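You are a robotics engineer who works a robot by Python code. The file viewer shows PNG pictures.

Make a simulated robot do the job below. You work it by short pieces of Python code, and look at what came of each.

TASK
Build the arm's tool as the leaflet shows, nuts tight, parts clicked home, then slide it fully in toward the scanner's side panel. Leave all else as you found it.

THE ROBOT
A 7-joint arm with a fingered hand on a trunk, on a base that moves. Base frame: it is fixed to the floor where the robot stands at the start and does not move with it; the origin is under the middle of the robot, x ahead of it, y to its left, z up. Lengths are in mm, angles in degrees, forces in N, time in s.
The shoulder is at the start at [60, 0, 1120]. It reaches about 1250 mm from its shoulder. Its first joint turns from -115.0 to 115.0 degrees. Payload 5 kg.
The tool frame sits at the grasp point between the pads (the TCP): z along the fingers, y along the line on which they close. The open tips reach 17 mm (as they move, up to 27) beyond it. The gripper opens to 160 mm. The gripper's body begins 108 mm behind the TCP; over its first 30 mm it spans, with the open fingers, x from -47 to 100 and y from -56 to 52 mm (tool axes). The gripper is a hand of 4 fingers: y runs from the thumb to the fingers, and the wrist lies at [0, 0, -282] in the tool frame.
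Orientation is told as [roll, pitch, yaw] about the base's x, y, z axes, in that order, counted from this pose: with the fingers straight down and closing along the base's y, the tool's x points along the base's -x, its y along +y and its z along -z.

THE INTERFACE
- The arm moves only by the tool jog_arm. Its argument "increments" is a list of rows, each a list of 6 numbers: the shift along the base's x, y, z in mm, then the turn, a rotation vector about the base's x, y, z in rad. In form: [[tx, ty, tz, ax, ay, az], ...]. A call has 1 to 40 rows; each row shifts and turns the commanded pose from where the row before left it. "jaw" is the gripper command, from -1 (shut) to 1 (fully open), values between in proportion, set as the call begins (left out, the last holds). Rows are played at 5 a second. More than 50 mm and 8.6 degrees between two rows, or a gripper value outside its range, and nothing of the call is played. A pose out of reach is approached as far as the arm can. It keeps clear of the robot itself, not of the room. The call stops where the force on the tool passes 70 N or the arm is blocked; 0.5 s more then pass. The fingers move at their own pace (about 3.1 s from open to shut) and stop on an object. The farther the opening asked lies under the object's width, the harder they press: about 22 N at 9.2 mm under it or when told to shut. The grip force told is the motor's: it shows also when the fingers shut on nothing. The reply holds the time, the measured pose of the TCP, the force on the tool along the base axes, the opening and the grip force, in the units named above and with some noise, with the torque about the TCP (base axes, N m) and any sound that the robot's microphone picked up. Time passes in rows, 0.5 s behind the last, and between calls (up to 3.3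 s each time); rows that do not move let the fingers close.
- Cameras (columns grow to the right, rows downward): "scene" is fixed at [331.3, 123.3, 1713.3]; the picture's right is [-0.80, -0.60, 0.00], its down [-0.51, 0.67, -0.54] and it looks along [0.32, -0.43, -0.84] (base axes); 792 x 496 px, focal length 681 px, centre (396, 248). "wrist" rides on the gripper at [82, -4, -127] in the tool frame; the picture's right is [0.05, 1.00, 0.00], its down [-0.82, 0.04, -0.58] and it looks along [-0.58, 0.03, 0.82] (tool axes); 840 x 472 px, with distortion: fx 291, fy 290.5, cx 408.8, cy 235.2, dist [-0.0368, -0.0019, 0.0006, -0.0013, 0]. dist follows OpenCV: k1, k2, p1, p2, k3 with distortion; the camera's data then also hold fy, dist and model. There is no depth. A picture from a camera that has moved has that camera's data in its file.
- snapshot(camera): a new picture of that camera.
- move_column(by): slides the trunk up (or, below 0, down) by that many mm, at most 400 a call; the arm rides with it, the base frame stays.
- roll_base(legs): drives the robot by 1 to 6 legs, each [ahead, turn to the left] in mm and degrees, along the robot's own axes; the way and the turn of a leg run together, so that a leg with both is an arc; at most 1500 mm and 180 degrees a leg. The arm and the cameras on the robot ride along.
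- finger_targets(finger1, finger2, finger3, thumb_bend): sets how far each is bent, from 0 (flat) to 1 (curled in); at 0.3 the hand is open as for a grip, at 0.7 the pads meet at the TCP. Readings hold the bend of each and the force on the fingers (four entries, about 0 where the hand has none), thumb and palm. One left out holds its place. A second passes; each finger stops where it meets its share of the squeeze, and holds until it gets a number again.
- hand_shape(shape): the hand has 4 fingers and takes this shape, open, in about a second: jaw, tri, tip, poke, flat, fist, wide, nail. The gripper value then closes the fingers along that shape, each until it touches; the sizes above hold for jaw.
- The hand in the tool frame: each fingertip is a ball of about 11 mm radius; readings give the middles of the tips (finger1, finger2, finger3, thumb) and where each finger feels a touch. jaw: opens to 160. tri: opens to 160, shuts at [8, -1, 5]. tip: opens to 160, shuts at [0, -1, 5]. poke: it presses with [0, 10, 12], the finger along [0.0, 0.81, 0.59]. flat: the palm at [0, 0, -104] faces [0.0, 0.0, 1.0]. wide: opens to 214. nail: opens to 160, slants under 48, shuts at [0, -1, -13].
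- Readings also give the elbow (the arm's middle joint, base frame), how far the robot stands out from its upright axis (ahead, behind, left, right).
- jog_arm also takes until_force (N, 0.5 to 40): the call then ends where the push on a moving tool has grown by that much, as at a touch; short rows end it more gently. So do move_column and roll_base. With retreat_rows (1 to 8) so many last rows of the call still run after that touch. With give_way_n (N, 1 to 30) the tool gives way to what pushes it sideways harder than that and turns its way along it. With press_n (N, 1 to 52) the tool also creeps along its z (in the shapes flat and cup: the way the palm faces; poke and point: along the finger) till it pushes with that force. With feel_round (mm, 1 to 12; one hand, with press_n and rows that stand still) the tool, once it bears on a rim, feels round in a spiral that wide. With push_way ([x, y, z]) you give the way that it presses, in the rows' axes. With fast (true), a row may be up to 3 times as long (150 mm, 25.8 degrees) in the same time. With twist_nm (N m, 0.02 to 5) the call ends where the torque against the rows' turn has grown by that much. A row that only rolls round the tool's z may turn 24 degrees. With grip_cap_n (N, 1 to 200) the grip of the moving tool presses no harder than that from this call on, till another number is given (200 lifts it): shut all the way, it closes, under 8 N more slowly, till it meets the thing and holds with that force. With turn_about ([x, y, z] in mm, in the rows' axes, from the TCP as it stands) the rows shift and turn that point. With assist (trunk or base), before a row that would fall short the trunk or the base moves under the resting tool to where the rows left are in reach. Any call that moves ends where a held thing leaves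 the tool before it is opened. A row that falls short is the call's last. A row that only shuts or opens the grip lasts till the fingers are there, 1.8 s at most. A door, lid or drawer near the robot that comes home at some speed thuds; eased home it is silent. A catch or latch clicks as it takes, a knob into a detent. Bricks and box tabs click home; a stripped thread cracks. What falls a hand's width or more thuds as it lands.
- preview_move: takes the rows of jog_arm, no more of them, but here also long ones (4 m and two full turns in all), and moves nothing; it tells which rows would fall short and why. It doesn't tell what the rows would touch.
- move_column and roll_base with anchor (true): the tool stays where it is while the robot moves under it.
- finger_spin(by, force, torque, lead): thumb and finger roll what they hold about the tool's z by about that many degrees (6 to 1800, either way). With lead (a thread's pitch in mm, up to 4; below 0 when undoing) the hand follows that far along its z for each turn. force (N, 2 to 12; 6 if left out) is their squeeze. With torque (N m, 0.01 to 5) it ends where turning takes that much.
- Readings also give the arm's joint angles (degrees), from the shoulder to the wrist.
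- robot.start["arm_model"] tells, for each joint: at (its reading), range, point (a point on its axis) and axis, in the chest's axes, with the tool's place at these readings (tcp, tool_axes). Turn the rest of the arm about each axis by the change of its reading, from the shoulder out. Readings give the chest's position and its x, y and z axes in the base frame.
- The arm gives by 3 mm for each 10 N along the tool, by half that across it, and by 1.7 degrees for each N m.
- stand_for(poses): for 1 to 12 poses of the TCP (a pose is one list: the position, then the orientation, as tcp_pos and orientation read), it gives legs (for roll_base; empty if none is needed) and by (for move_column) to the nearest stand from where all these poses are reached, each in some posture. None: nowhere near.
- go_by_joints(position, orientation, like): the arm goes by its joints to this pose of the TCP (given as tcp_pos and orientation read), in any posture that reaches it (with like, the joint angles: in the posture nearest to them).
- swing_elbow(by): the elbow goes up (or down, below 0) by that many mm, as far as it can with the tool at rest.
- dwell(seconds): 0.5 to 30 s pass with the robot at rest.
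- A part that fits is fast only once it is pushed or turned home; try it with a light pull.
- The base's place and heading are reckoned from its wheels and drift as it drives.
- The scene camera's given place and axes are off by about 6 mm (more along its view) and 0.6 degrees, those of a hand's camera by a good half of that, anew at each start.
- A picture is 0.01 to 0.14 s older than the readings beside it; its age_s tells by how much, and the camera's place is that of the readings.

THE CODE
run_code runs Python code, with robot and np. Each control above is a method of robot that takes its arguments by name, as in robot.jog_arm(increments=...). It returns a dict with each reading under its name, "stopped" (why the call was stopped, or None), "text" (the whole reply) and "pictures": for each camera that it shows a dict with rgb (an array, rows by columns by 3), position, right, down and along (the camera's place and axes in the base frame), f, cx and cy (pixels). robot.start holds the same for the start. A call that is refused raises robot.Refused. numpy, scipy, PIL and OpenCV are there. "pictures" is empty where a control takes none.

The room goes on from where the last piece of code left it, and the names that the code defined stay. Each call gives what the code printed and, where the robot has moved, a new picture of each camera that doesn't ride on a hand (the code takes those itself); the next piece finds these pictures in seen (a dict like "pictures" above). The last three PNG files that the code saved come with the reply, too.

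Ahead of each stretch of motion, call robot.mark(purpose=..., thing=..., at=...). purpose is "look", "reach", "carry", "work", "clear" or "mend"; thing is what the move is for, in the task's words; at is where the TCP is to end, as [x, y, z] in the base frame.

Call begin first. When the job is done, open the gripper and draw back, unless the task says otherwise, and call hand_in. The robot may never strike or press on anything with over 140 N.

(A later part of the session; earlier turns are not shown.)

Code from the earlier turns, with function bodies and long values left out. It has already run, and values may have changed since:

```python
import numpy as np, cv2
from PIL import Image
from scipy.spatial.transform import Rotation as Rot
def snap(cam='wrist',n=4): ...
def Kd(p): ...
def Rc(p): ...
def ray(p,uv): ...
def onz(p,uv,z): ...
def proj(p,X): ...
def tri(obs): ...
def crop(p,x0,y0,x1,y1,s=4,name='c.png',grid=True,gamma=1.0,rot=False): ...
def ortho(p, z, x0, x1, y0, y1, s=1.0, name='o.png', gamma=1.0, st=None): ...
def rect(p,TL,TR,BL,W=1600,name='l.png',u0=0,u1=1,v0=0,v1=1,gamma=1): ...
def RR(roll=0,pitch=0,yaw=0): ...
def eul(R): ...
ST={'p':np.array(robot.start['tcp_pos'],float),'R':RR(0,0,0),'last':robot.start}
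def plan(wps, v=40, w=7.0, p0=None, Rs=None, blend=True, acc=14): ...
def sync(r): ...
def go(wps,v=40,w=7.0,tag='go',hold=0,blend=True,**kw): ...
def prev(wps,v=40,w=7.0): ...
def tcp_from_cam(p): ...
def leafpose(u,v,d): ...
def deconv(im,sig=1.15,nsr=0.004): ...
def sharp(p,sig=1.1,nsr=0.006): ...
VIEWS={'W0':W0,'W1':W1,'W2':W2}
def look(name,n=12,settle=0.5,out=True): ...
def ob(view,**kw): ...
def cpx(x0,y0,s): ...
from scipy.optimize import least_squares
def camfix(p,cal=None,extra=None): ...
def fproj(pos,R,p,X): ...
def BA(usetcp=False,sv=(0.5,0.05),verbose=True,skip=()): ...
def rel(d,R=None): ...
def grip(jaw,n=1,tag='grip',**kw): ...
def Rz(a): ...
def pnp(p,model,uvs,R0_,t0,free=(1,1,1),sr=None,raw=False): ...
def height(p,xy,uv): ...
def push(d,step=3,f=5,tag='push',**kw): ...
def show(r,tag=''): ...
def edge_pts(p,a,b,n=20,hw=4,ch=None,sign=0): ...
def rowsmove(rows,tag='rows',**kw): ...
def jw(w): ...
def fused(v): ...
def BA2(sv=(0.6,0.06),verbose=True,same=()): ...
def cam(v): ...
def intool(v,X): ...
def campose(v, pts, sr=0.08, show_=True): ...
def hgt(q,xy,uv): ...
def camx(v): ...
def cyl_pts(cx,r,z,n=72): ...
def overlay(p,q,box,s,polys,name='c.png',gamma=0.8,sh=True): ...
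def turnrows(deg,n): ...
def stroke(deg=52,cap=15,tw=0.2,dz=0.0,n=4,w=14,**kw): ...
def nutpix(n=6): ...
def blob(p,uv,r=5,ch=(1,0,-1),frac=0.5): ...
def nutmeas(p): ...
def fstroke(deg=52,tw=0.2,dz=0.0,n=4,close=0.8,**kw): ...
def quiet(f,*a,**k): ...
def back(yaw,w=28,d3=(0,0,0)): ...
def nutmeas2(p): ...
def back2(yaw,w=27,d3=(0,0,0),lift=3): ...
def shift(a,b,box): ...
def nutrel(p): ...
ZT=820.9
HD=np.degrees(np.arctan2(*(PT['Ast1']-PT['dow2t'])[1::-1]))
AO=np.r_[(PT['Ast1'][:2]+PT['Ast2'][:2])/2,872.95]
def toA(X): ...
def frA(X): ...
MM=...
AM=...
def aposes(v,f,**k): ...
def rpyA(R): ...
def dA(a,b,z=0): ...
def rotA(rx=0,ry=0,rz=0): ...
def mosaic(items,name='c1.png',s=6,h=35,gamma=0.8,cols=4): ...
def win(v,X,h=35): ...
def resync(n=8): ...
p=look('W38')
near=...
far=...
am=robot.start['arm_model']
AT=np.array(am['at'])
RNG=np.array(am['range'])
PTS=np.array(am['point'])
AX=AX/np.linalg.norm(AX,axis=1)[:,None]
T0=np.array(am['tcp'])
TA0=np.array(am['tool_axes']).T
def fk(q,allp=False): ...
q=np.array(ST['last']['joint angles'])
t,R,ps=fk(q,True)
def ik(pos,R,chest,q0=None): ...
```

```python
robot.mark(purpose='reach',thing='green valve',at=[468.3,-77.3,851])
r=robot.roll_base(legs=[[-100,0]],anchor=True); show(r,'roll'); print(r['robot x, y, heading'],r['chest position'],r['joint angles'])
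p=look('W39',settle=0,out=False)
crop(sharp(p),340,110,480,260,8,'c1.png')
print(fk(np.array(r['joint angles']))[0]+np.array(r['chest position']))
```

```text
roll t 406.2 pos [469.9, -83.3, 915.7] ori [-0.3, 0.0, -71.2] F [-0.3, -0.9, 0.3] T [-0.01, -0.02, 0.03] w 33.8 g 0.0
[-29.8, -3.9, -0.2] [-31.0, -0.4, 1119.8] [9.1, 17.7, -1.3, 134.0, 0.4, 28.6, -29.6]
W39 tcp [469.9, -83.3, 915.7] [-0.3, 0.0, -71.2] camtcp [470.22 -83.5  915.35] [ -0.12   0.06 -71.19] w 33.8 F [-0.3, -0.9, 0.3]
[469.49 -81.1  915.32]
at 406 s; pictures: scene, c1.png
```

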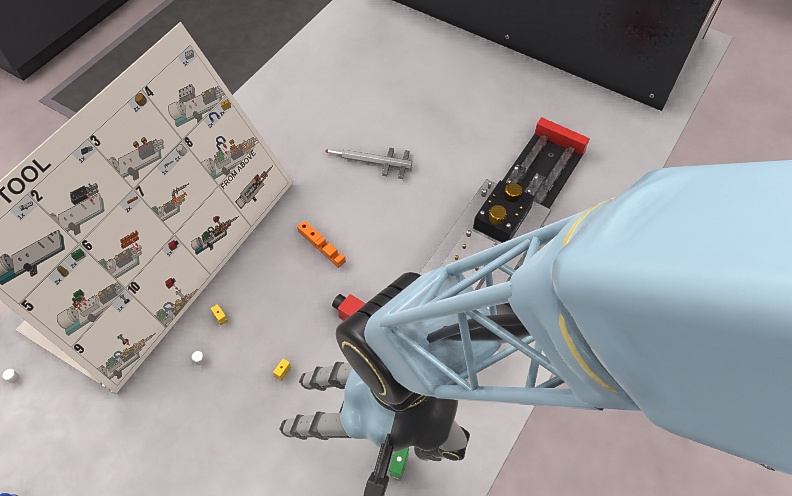

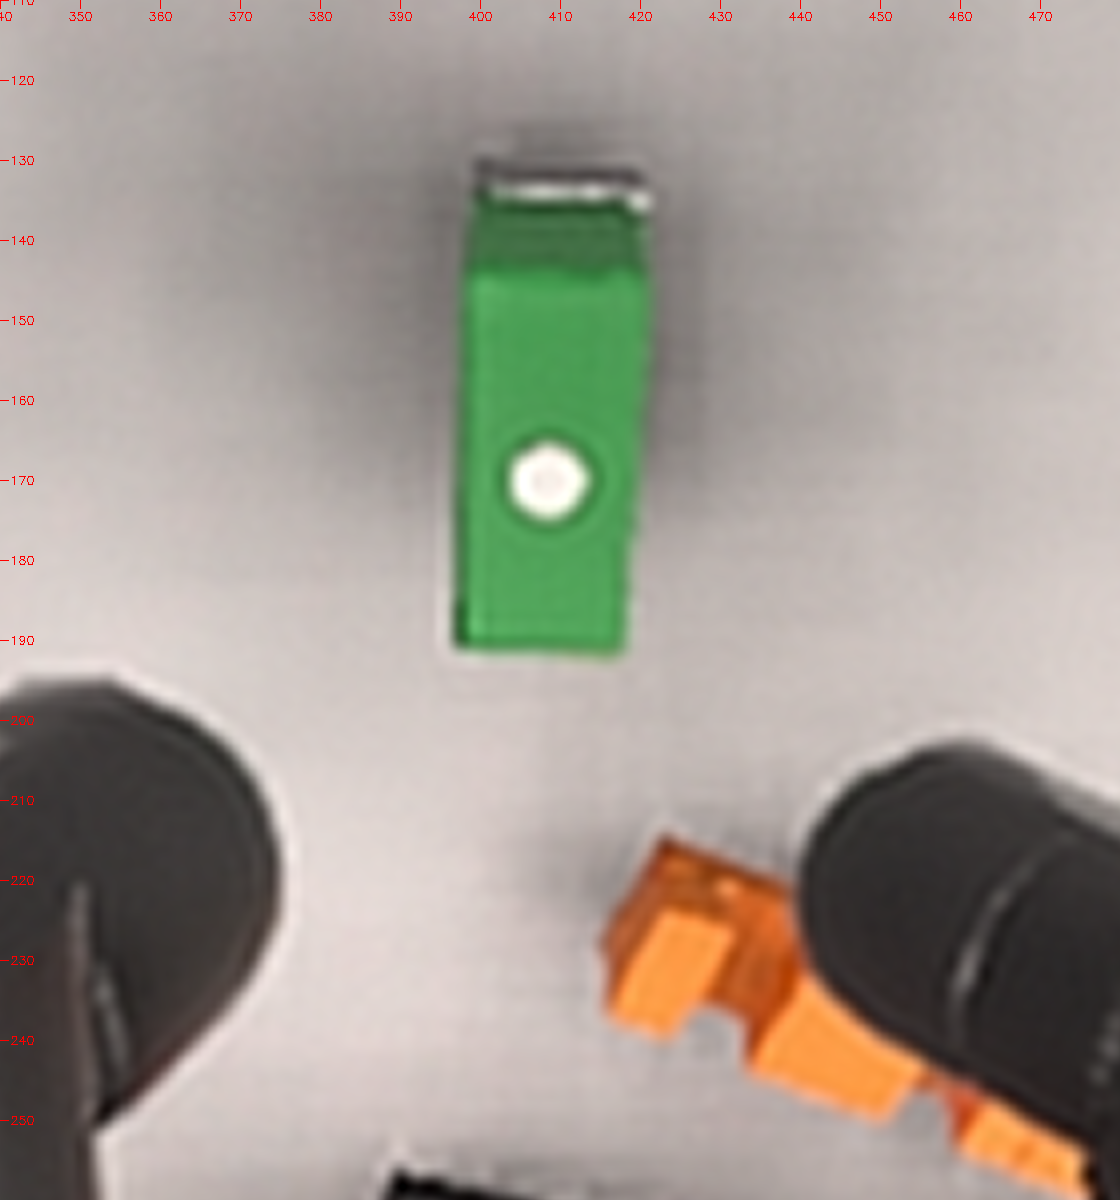

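```python
c=cpx(340,110,8)
def rect(q,pts,z):
    P=np.array([onz(q,p,z) for p in pts]); d=(P[3]-P[0])+(P[2]-P[1])
    print('  centre',P.mean(0),'sides',np.round(np.linalg.norm(P-np.roll(P,-1,0),axis=1),1),'head',np.degrees(np.arctan2(d[1],d[0])).round(2)); return P
for v,pts,dot in [('W38',[(443,293),(630,299),(606,670),(437,662)],(530,494)),('W39',[(468,272),(654,281),(626,657),(453,649)],(549,481))]:
    q=cam(v);rect(q,[c(*p) for p in pts],852.3);print('  dot',onz(q,c(*dot),852.6),'T',q['T'])
```

```text
centre [467.89 -78.   852.3 ] sides [15.4 34.3 15.4 34.1] head -70.45
  dot [468.09 -78.2  852.6 ] T [471.23 -81.03 914.35]
  centre [468.19 -78.77 852.3 ] sides [15.4 34.8 15.8 34.8] head -71.29
  dot [468.33 -79.31 852.6 ] T [470.04 -83.39 915.77]
at 406 s; pictures: none, as the robot has not moved
```

```python
ST['p']=np.array([470.0,-83.0,915.6]);ST['R']=RR(-0.25,0,-71.2)
r=go([((468.7,-78.7,880),RR(0,0,-70.9)),((468.7,-78.7,850.8),None)],v=25,jaw=jw(28),hold=1)
r=grip(-1)
p=look('W40',out=False)
crop(sharp(p),340,150,480,290,8,'c1.png')
```

```text
go t 407.7 pos [469.2, -77.8, 849.6] ori [-0.3, 0.0, -71.1] F [-0.4, -0.9, 0.3] T [-0.02, 0.04, 0.05] w 27.2 g 0.0
   err [ 0.5  0.9 -1.2] q [8.8, 25.4, -0.9, 135.2, 0.5, 19.7, -29.2]
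grip t 409.2 pos [469.1, -77.8, 849.6] ori [-0.3, 0.0, -71.1] F [-0.4, -0.2, 0.2] T [0.01, -0.02, -0.02] w 13.0 g 22.0
   >> mean force: [0.05, 0.1, 0.11] | touch: [-, [-0.9, 8.0, 5.3], -, [-0.6, -7.8, 2.5]]
   tips [[30.3, 108.0, -2.4], [0.3, 15.1, 6.5], [-29.1, 110.5, -4.1], [-0.5, -16.7, 2.6]] ff [0.0, 19.0, 0.0, 0.0, 19.0, 0.0]
W40 tcp [469.0, -77.8, 849.6] [-0.3, 0.0, -71.1] camtcp [469.14 -77.84 850.58] [ -0.26  -0.04 -71.24] w 13.0 F [0.2, 0.2, -0.3]
at 410 s; pictures: scene, c1.png
```

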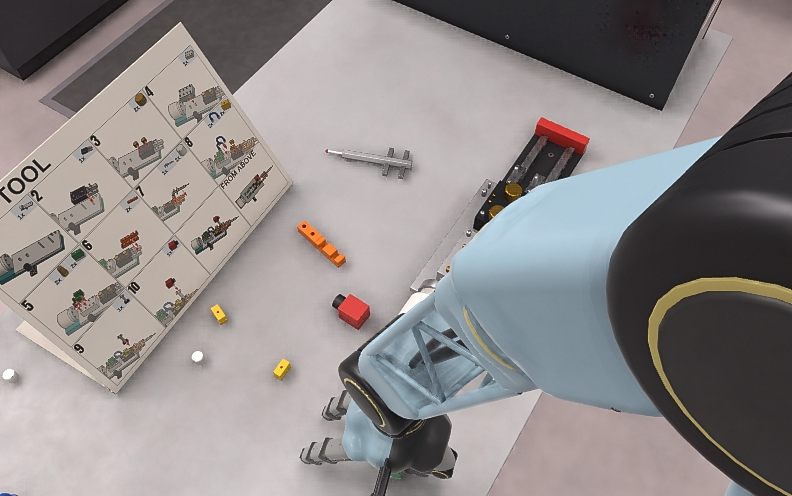

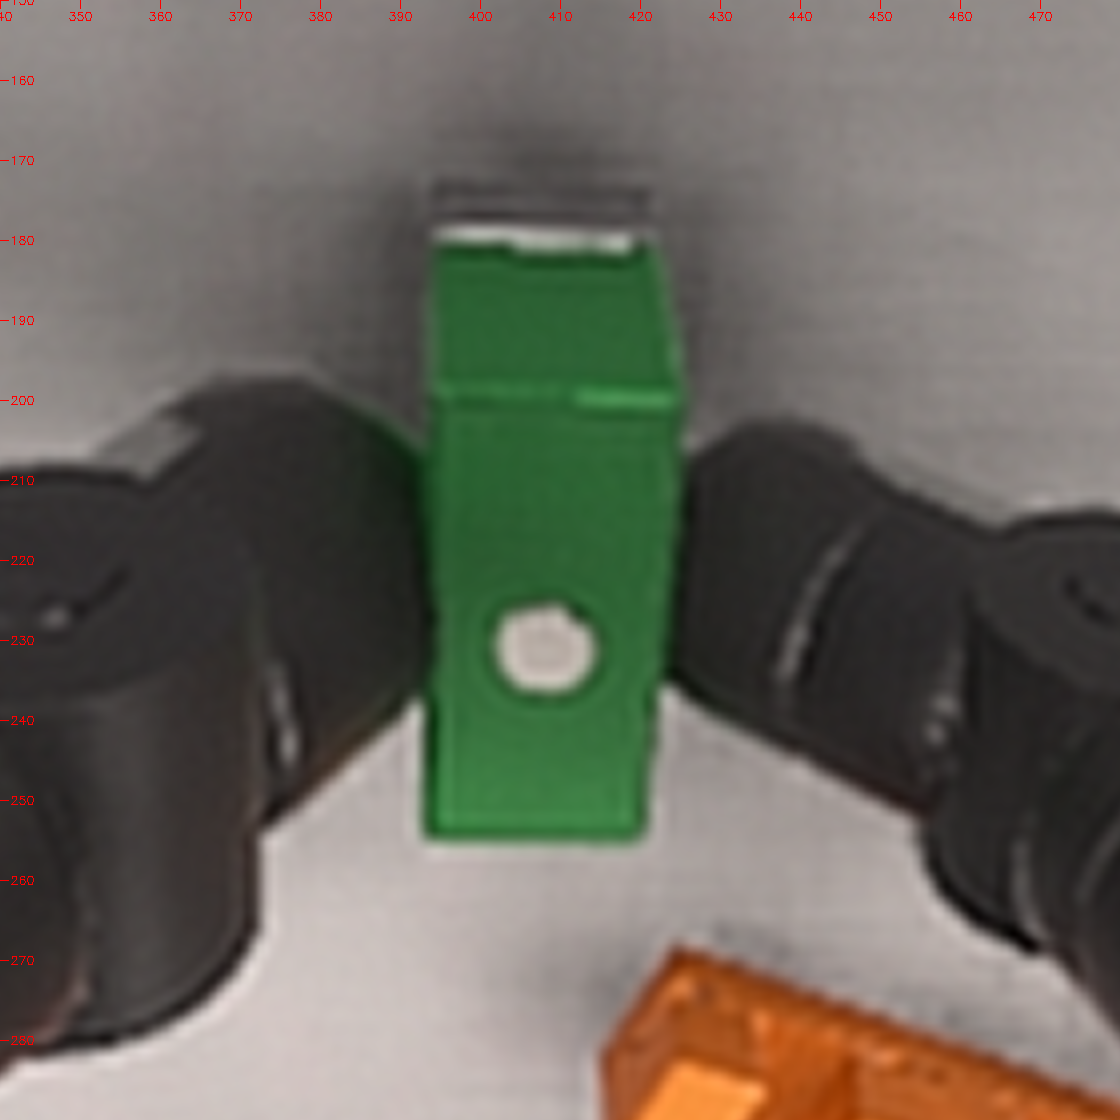

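```python
MC=np.array([-102.8,-0.05,29.0])
for k,v in MM.items(): AM['m_'+k]=tuple(MC+np.array(v))
tg=frA((-102.8,-15.5,0))
robot.mark(purpose='carry',thing='green valve',at=[tg[0],tg[1],931])
r=go([rel((0,0,45)),((485,-165,992),RR(0,0,-76)),((tg[0]-2,tg[1]+22,992),RR(0,0,HD)),((tg[0],tg[1],953),None)],v=40,hold=1)
p=look('W41')
crop(sharp(p),340,130,500,290,8,'c1.png')
```

```text
go t 412.9 pos [532.0, -351.1, 953.3] ori [-0.1, 0.0, -85.2] F [0.4, 0.3, -0.2] T [0.01, 0.01, 0.03] w 13.0 g 22.0
   >> touch: [-, [0.5, 8.6, 5.4], -, [-0.2, -8.4, 3.8]]
   err [0.87 0.23 0.3 ] q [28.8, 27.6, -7.5, 109.8, 5.1, 43.1, -44.1]
W41 tcp [532.0, -351.0, 953.2] [-0.1, 0.0, -85.2] camtcp [ 532.38 -352.82  951.11] [  0.06   0.17 -85.32] w 13.0 F [0.0, 0.0, -0.8]
at 413 s; pictures: scene, w.png, c1.png
```

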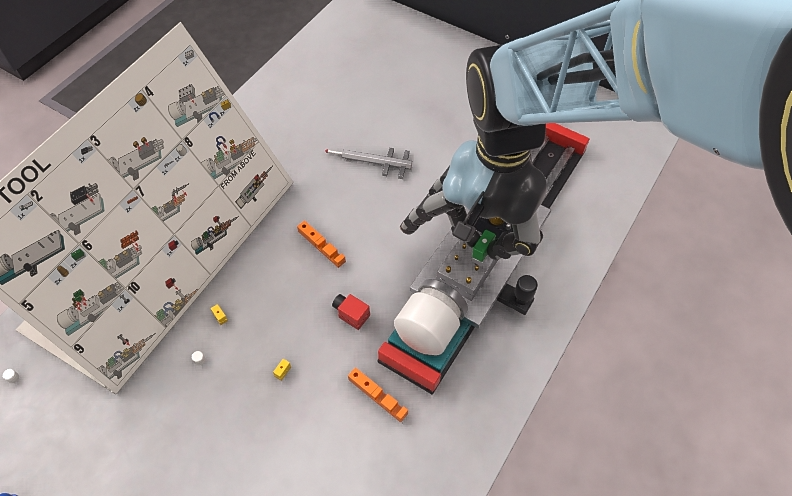

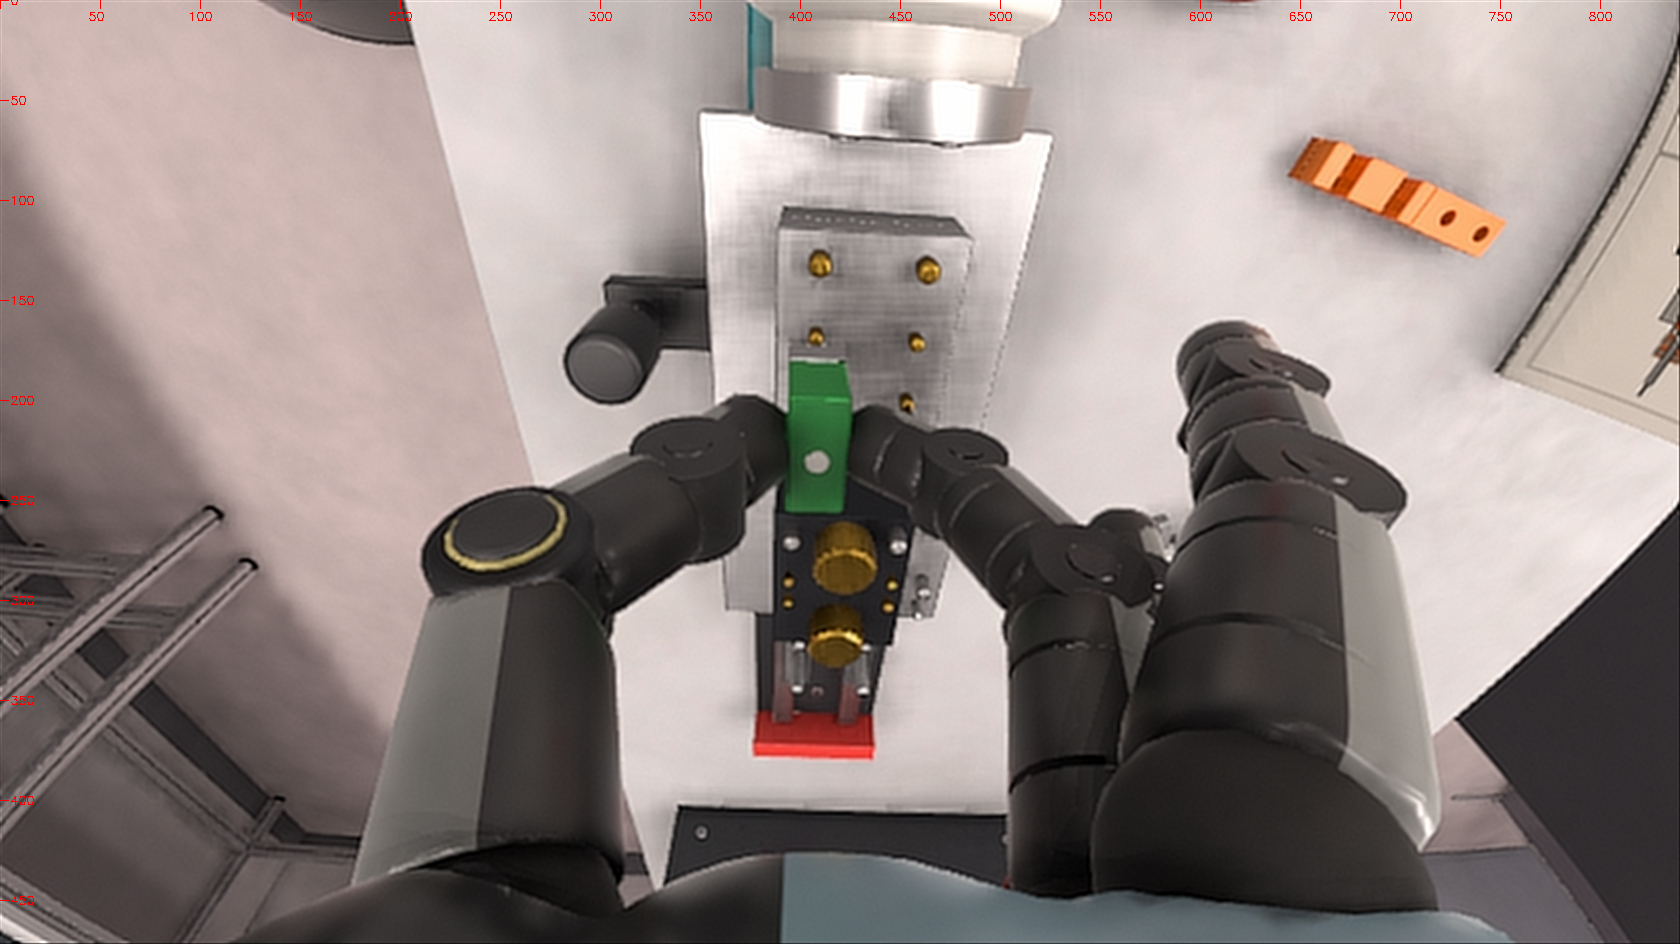

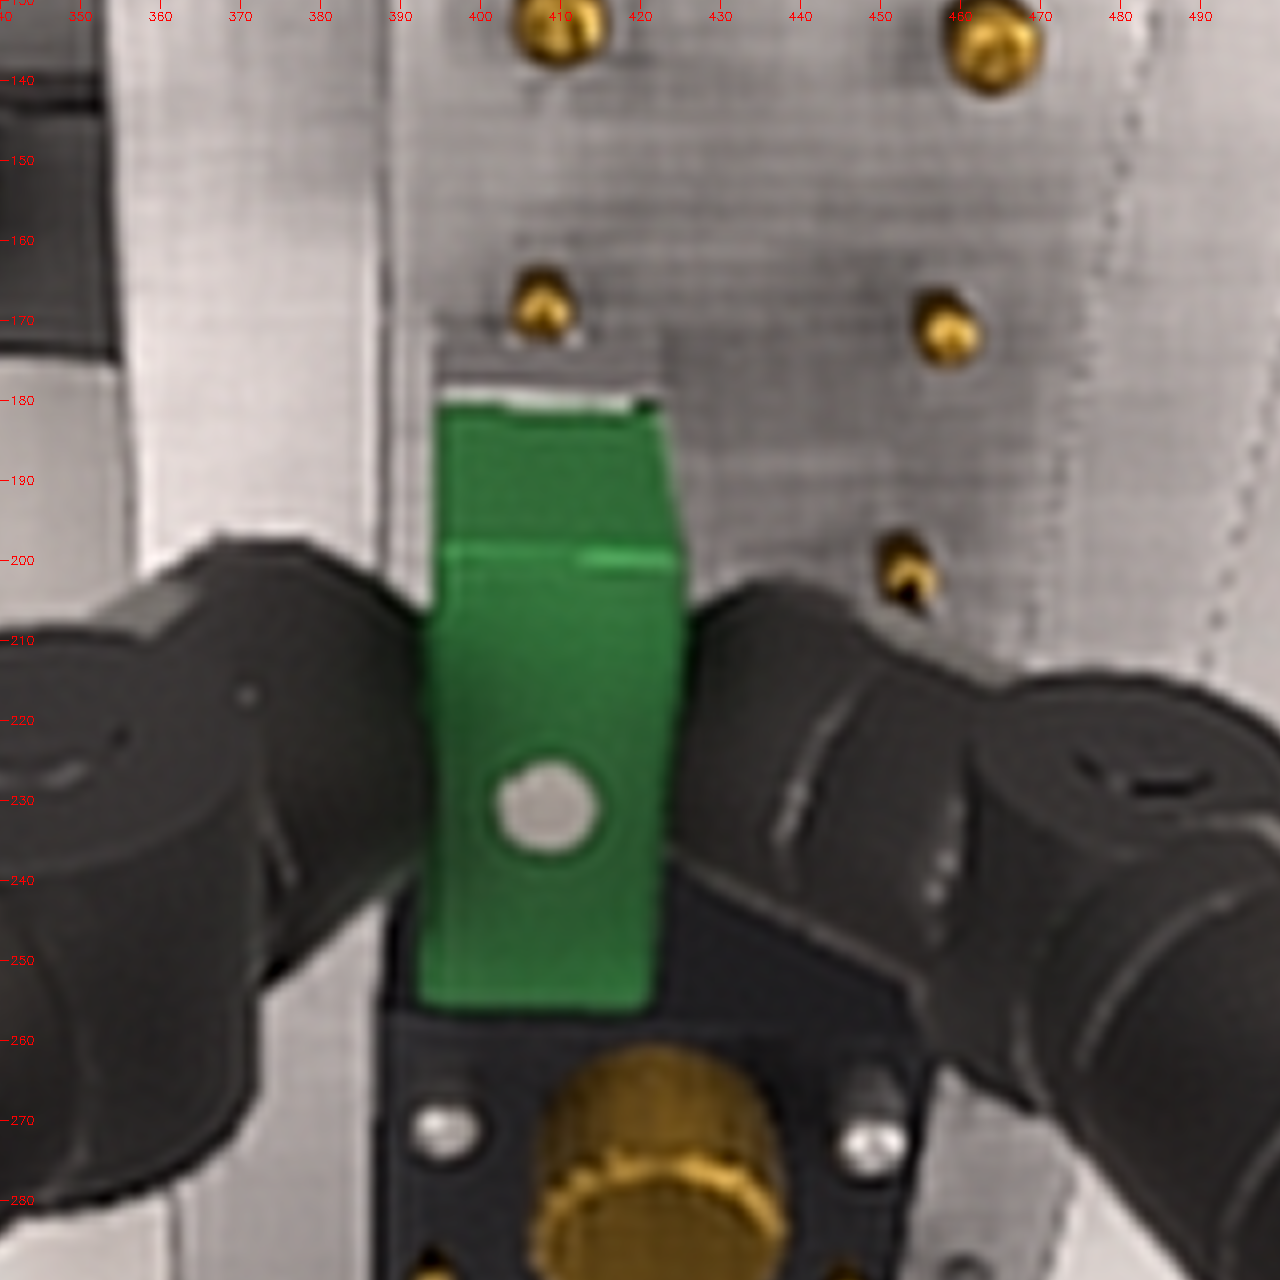

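```python
p=VIEWS['W41']
crop(sharp(p),345,45,535,215,8,'c1.png',gamma=1.0)
crop(sharp(p),355,255,475,355,9,'c2.png',gamma=0.8)
crop(sharp(VIEWS['W40']),385,165,435,265,14,'c3.png',gamma=0.7)
```

```text
at 413 s; pictures: c1.png, c2.png, c3.png
```

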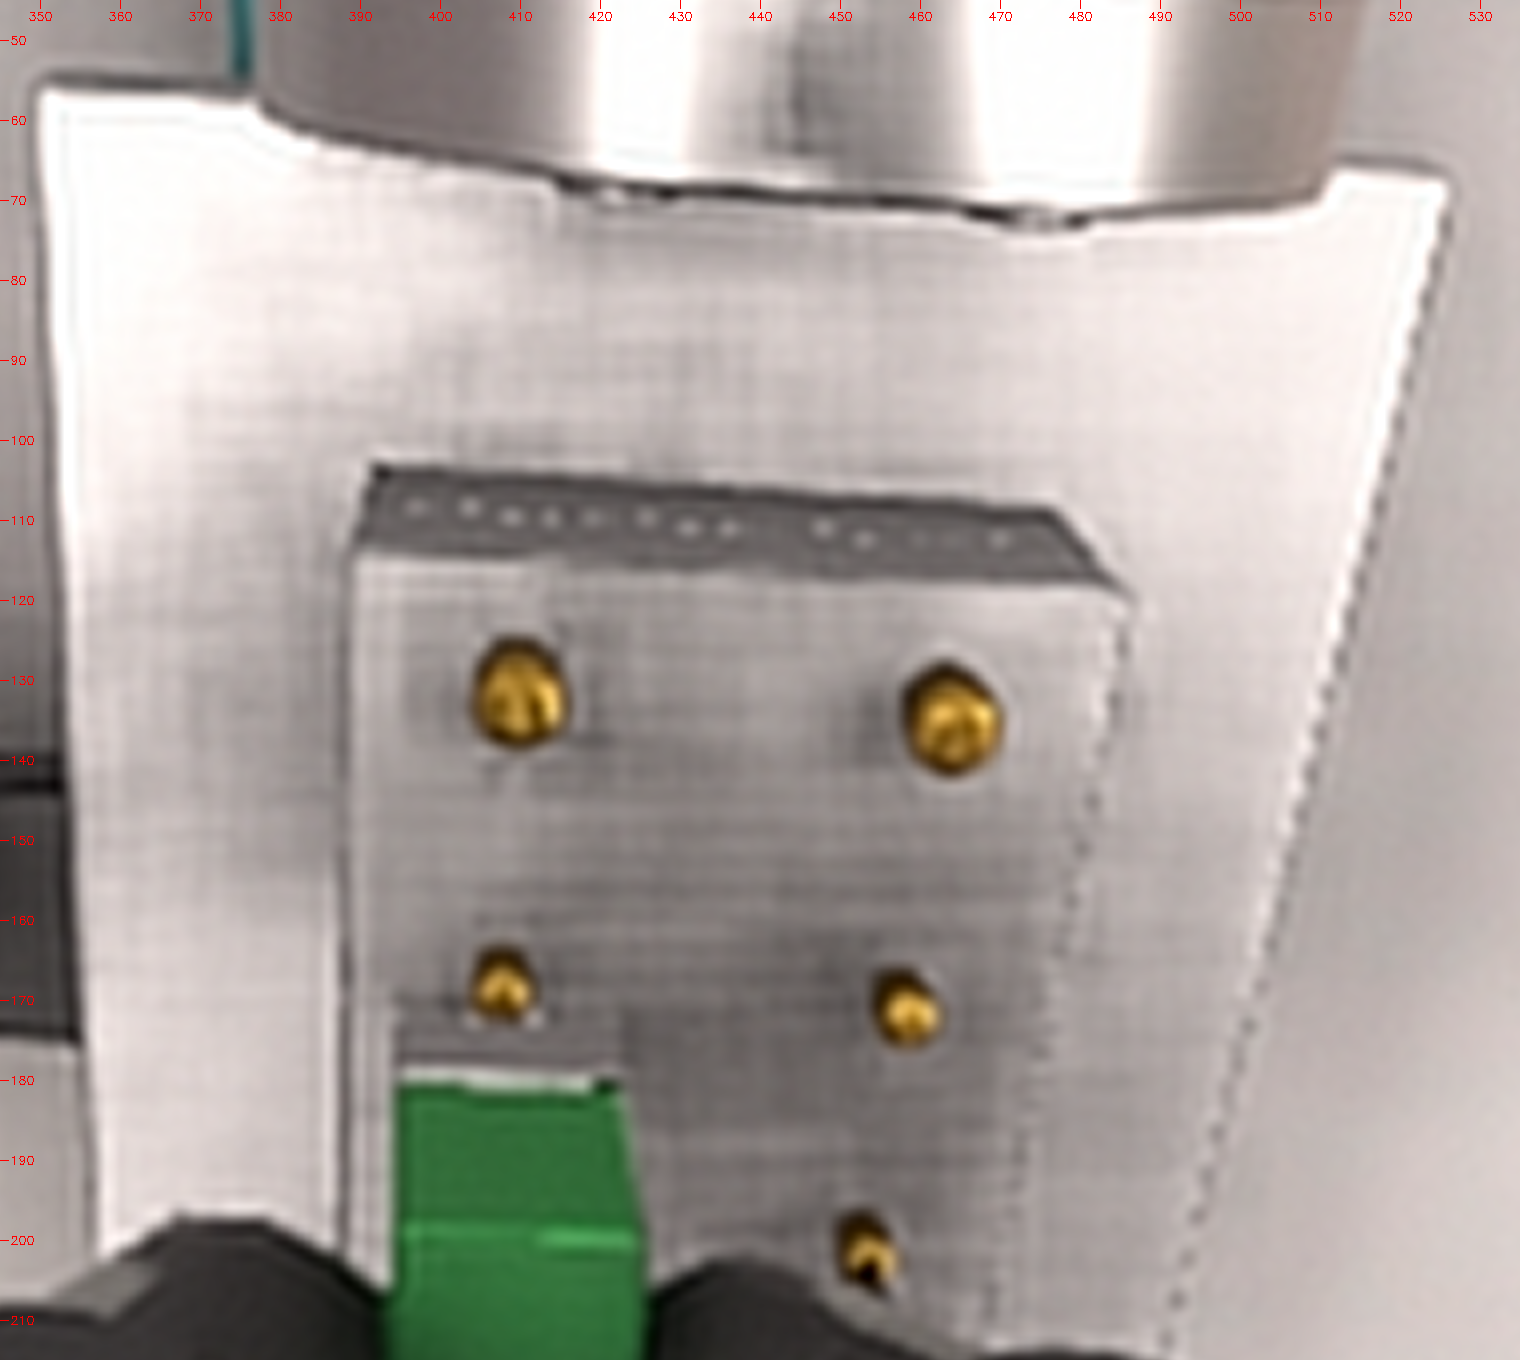

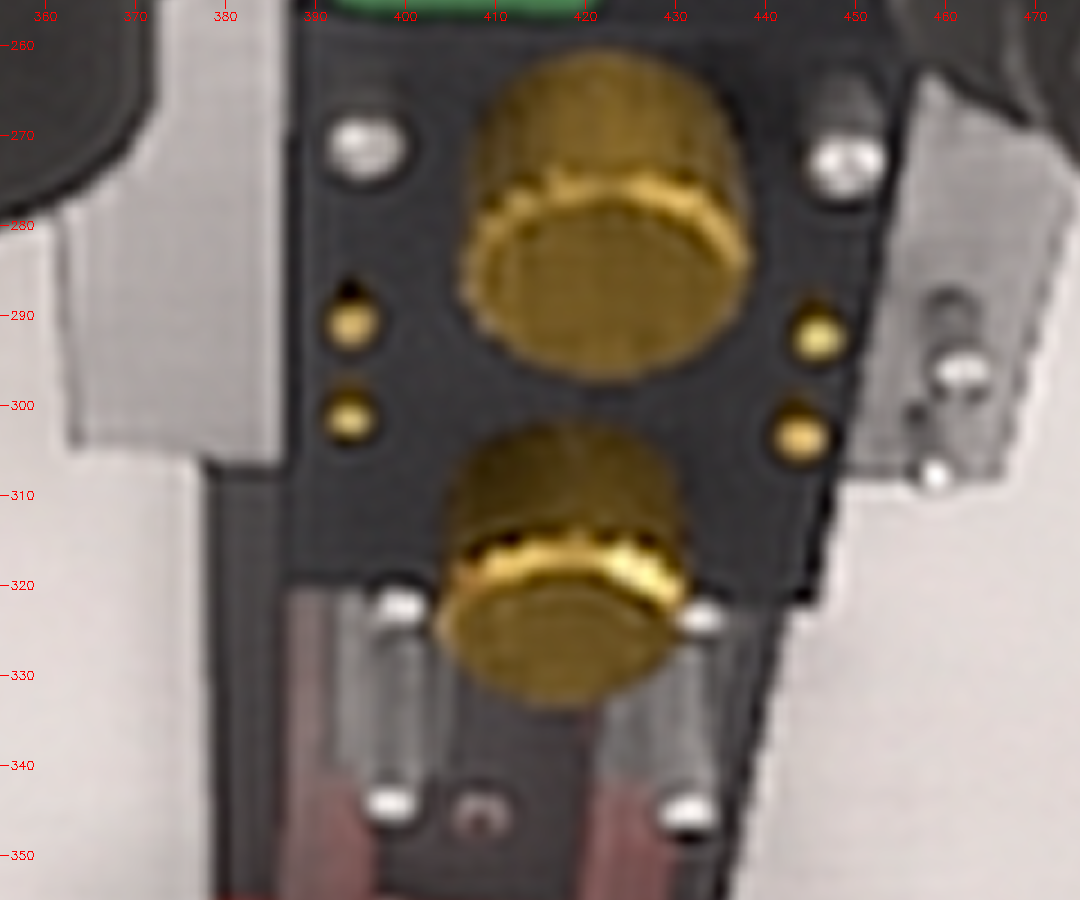

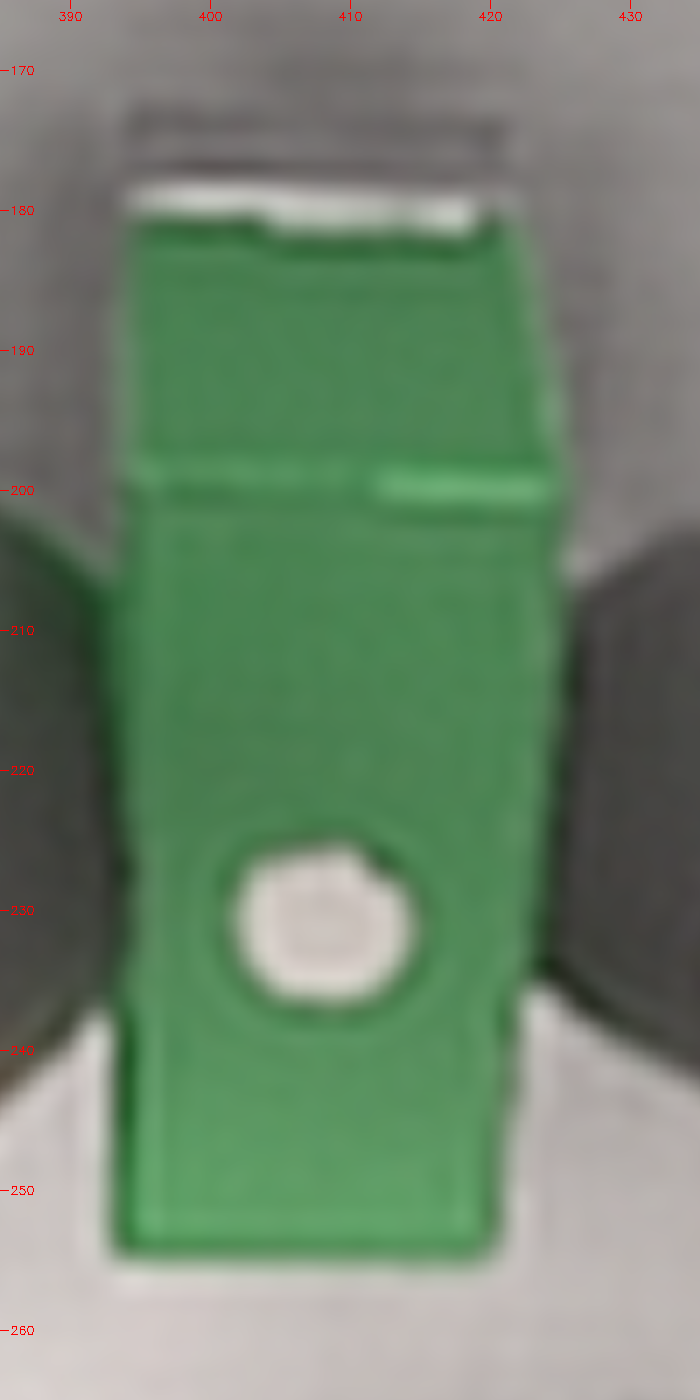

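```python
c=cpx(340,110,8);c3=cpx(385,165,14);c1=cpx(345,45,8);c2=cpx(355,255,9)
obs={'W38':[c(443,293),c(630,299),c(606,670),c(437,662),c(530,494),c(450,178),c(630,184)],
     'W39':[c(468,272),c(654,281),c(626,657),c(453,649),c(549,481),c(474,160),c(647,170)],
     'W40':[c3(122,470),c3(568,492),c3(498,1266),c3(108,1258),c3(325,925),c3(122,103),c3(512,118)]}
def vmod(L,W,H,Lb,hd): return np.array([(-L,-W,H),(-L,W,H),(L,W,H),(L,-W,H),(0,0,H+hd),(-Lb,-W-0.4,0),(-Lb,W+0.4,0)])
Q={v:cam(v) for v in obs}
def f(x):
    M=vmod(*x[:5]);r=[]
    for i,v in enumerate(obs):
        t=x[5+4*i:9+4*i];X=M@Rz(t[3]).T+t[:3];r+=list((proj(Q[v],X)-np.array(obs[v])).ravel()/0.4)+[(t[2]-ZT)/0.7]
    return np.r_[r,(x[3]-x[0]-0.7)/0.4,(x[4]-1)/1]
s=least_squares(f,np.r_[17.4,7.7,31.6,18.2,1,[468,-78,ZT,-71]*3]);print(s.x,np.sqrt(np.mean(s.fun**2)))
VM=vmod(*s.x[:5]);tv=s.x[13:16];Rv=Rz(s.x[16])
q40=Q['W40'];loc=(tv-q40['position'])@Rc(q40);Rloc=Rc(q40).T@Rv
q=aposes('W41',{'m_sL':c1(520,701),'m_sR':c1(955,727),'m_v1L':c1(503,992),'m_v1R':c1(911,1016),'m_v2R':c1(868,1258),'m_cRL':c1(352,557),'m_cRR':c1(1137,592),
 'hL':c2(365,147),'hR':c2(846,166),'s1L':c2(351,326),'s2L':c2(350,420),'s1R':c2(817,339),'s2R':c2(800,438),'jL1':c2(391,804),'jR1':c2(688,812),'pA':c2(960,371),'cFL':c2(70,446),'cFR':c2(1003,478),'cRL':c1(38,88),'cRR':c1(1450,180)})
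tw=q['position']+Rc(q)@loc;Rw=Rc(q)@Rloc
print('valve A',toA(tw),rpyA(Rw))
for k,u in {'m_sL':c1(520,701),'m_sR':c1(955,727),'m_v1L':c1(503,992),'m_v1R':c1(911,1016),'m_v2R':c1(868,1258)}.items(): print(k,toA(onz(q,u,AO[2]+AM[k][2])),AM[k])
cc=cpx(340,130,8)
t,R=pnp(q,VM[:5],[cc(434,545),cc(688,556),cc(652,1014),cc(414,1007),cc(548,807)],Rw,tw,sr=0.5,raw=True);print(toA(t),rpyA(R))
```

```text
[ 17.4    7.74  30.92  17.81   1.54 468.02 -78.4  820.43 -70.22 468.2  -78.92 821.02 -71.1  469.22 -78.18 821.41 -69.82] 1.133614755569246
 campose W41 [-0.52 -1.58 -0.56  0.18 -0.03 -0.1 ] T [ 531.58 -353.02  952.2 ] res [0.3 0.4 1.1 0.9 1.2 1.  0.8 0.9 0.8 1.3 0.5 0.8 0.6 0.7 0.8 0.5 0.9 1.3 1.  0.6]
valve A [-100.84  -15.01   50.79] [0.33 0.29 1.39]
m_sL [-137.26  -16.     36.2 ] (np.float64(-137.1), np.float64(-15.950000000000001), np.float64(36.2))
m_sR [-137.23   15.67   36.2 ] (np.float64(-137.1), np.float64(15.85), np.float64(36.2))
m_v1L [-114.52  -16.08   35.3 ] (np.float64(-113.8), np.float64(-16.0), np.float64(35.3))
m_v1R [-114.36   15.99   35.3 ] (np.float64(-113.8), np.float64(15.899999999999999), np.float64(35.3))
m_v2R [-92.67  15.64  35.3 ] (np.float64(-91.8), np.float64(15.899999999999999), np.float64(35.3))
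 pnp t [ 531.77 -350.97  927.74] rpy [  0.13  -0.21 -85.  ] sd [0.26 0.65 0.72 0.43 0.45 0.21] rms px 0.39
[-103.11  -14.83   54.79] [ 0.13 -0.21  0.4 ]
at 413 s; pictures: none, as the robot has not moved
```

```python
robot.mark(purpose='work',thing='green valve',at=[530.5,-349,931])
r=go([(ST['p']+dA(-2.3,-1.0,-12),rotA(0,0,-0.9)@ST['R'])],v=6,hold=1)
z0=ST['p'][2]
r=push((0,0,-12),step=1.5,f=4)
p=look('W42',out=False)
crop(sharp(p),340,130,500,290,8,'c1.png')
```

```text
go t 414.4 pos [528.2, -348.7, 940.9] ori [-0.3, 0.1, -86.4] F [0.0, 0.0, 0.0] T [-0.02, 0.0, -0.03] w 13.0 g 21.6
   >> touch: [-, [0.0, 7.8, 5.2], -, [0.1, -7.9, 2.7]]
   err [-1.75  0.42 -0.1 ] q [28.5, 28.3, -7.6, 110.6, 5.4, 41.7, -43.1]
push t 415.8 pos [529.5, -349.1, 936.1] ori [-0.1, 0.1, -86.2] F [0.0, 0.4, 2.0] T [0.01, 0.02, 0.02] w 13.0 g 22.2
   >> touch: [-, [-0.1, 8.0, 4.3], -, [-0.6, -8.5, 2.9]] | stopped in row 5: the force on the tool changed by as much as was asked; the commanded pose now lies on the row's line, as far along as the tool got
W42 tcp [529.2, -348.9, 936.2] [-0.2, 0.0, -86.3] camtcp [ 530.06 -351.12  935.99] [ -0.15   0.1  -86.48] w 13.0 F [1.1, -1.9, 1.1]
at 416 s; pictures: scene, c1.png
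```

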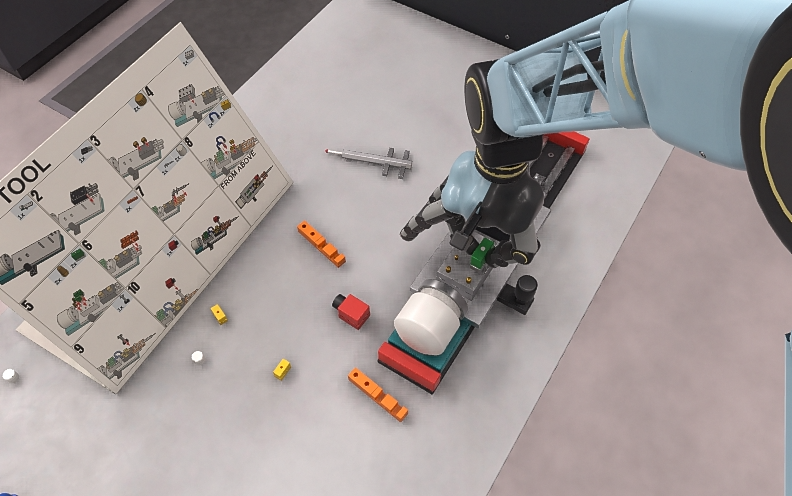

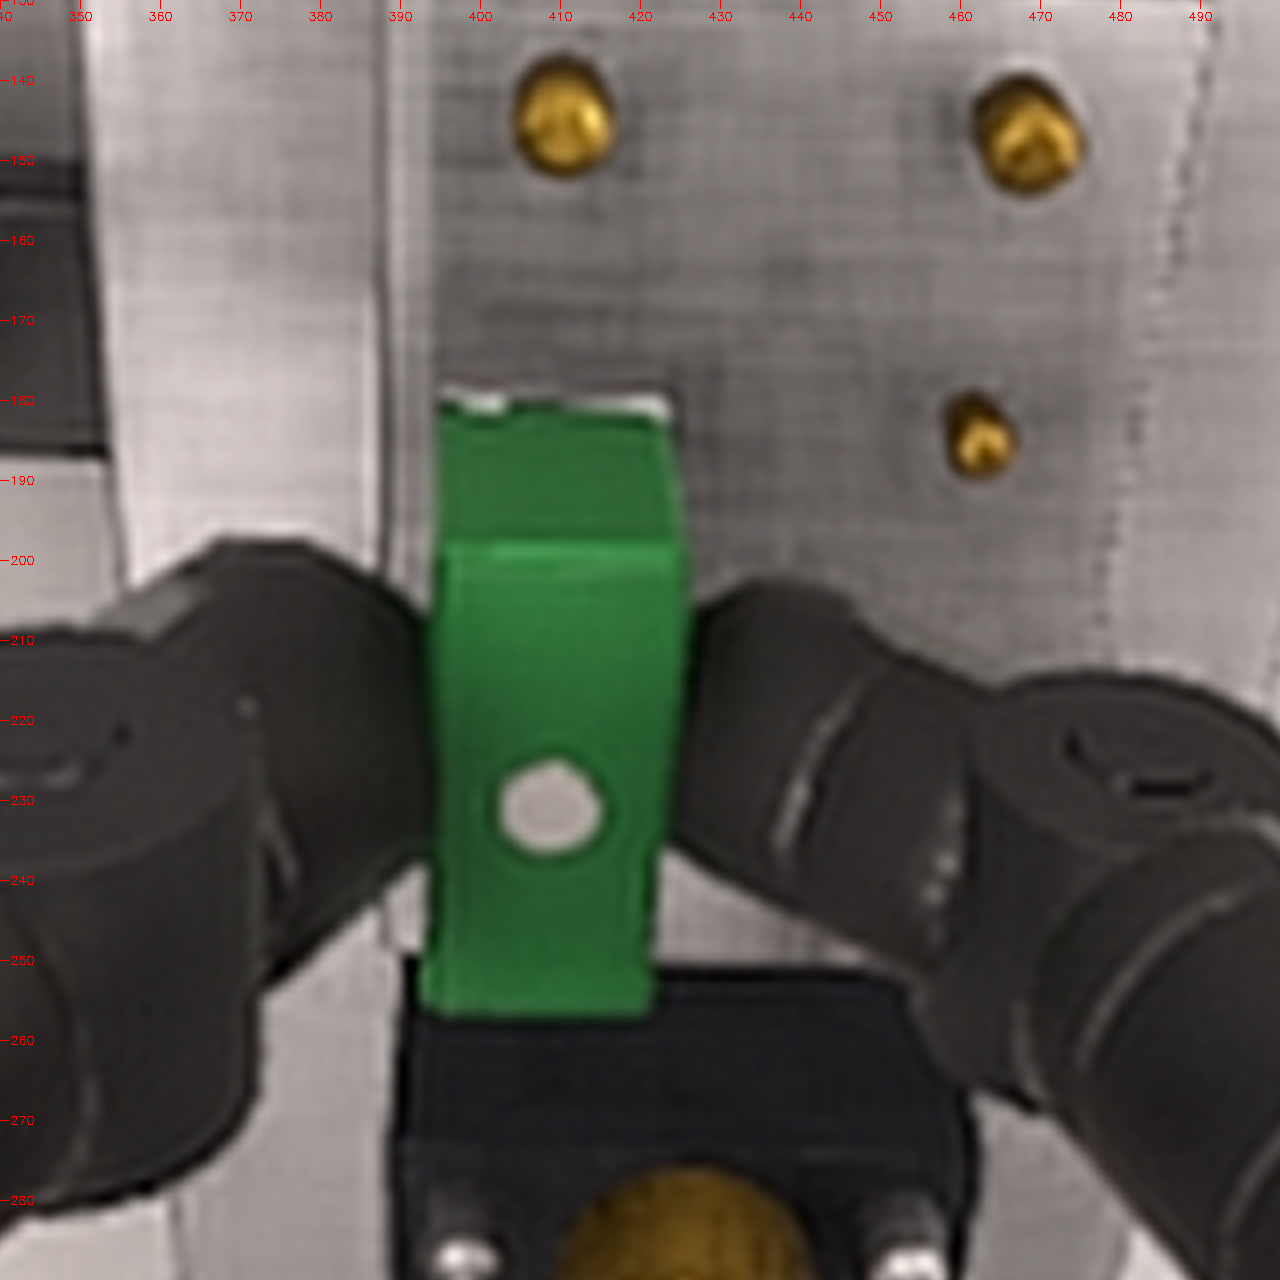

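```python
p=VIEWS['W42']
crop(sharp(p),345,45,535,215,8,'c1.png',gamma=1.0)
crop(sharp(p),355,265,475,375,9,'c2.png',gamma=0.8)
a=crop(sharp(VIEWS['W41']),385,160,435,265,12,None,gamma=0.9);b=crop(sharp(p),385,160,435,265,12,None,gamma=0.9)
Image.fromarray(np.concatenate([a,b],1)).save('c3.png')
print(ST['last']['text'])
```

```text
clock: 416.4
tcp_pos: [529.2, -348.9, 936.2]
orientation: [-0.2, 0.0, -86.3]
force: [1.1, -1.9, 1.1]
mean force: [0.45, -1.67, 0.82]
torque: [-0.04, -0.01, 0.0]
gripper_width: 13.0
grip_force: 22.0
shape: tip
bend: [0.23, 0.68, 0.26, 0.67]
finger forces: [0.0, 19.9, 0.0, 0.0, 19.1, 0.0]
fingertips: [[29.2, 99.0, 2.9], [0.3, 15.1, 6.5], [-29.5, 95.0, 5.0], [-0.5, -16.7, 2.6]]
touch: [-, [0.4, 8.0, 4.6], -, [-0.5, -8.0, 3.1]]
joint angles: [28.6, 28.6, -7.6, 110.6, 5.4, 41.2, -43.2]
elbow: [265.6, -138.6, 1535.8]
trunk travel left (down, up): [-475.0, 515.0]
robot x, y, heading: [-29.6, -3.9, -0.2]
stands out: [673.0, 310.0, 350.0, 415.0]
chest position: [-30.6, -0.5, 1119.8]
chest axes: [[1.0, -0.0032, -0.0001], [0.0032, 1.0, 0.0001], [0.0001, -0.0001, 1.0]]
at 416 s; pictures: c1.png, c2.png, c3.png
```

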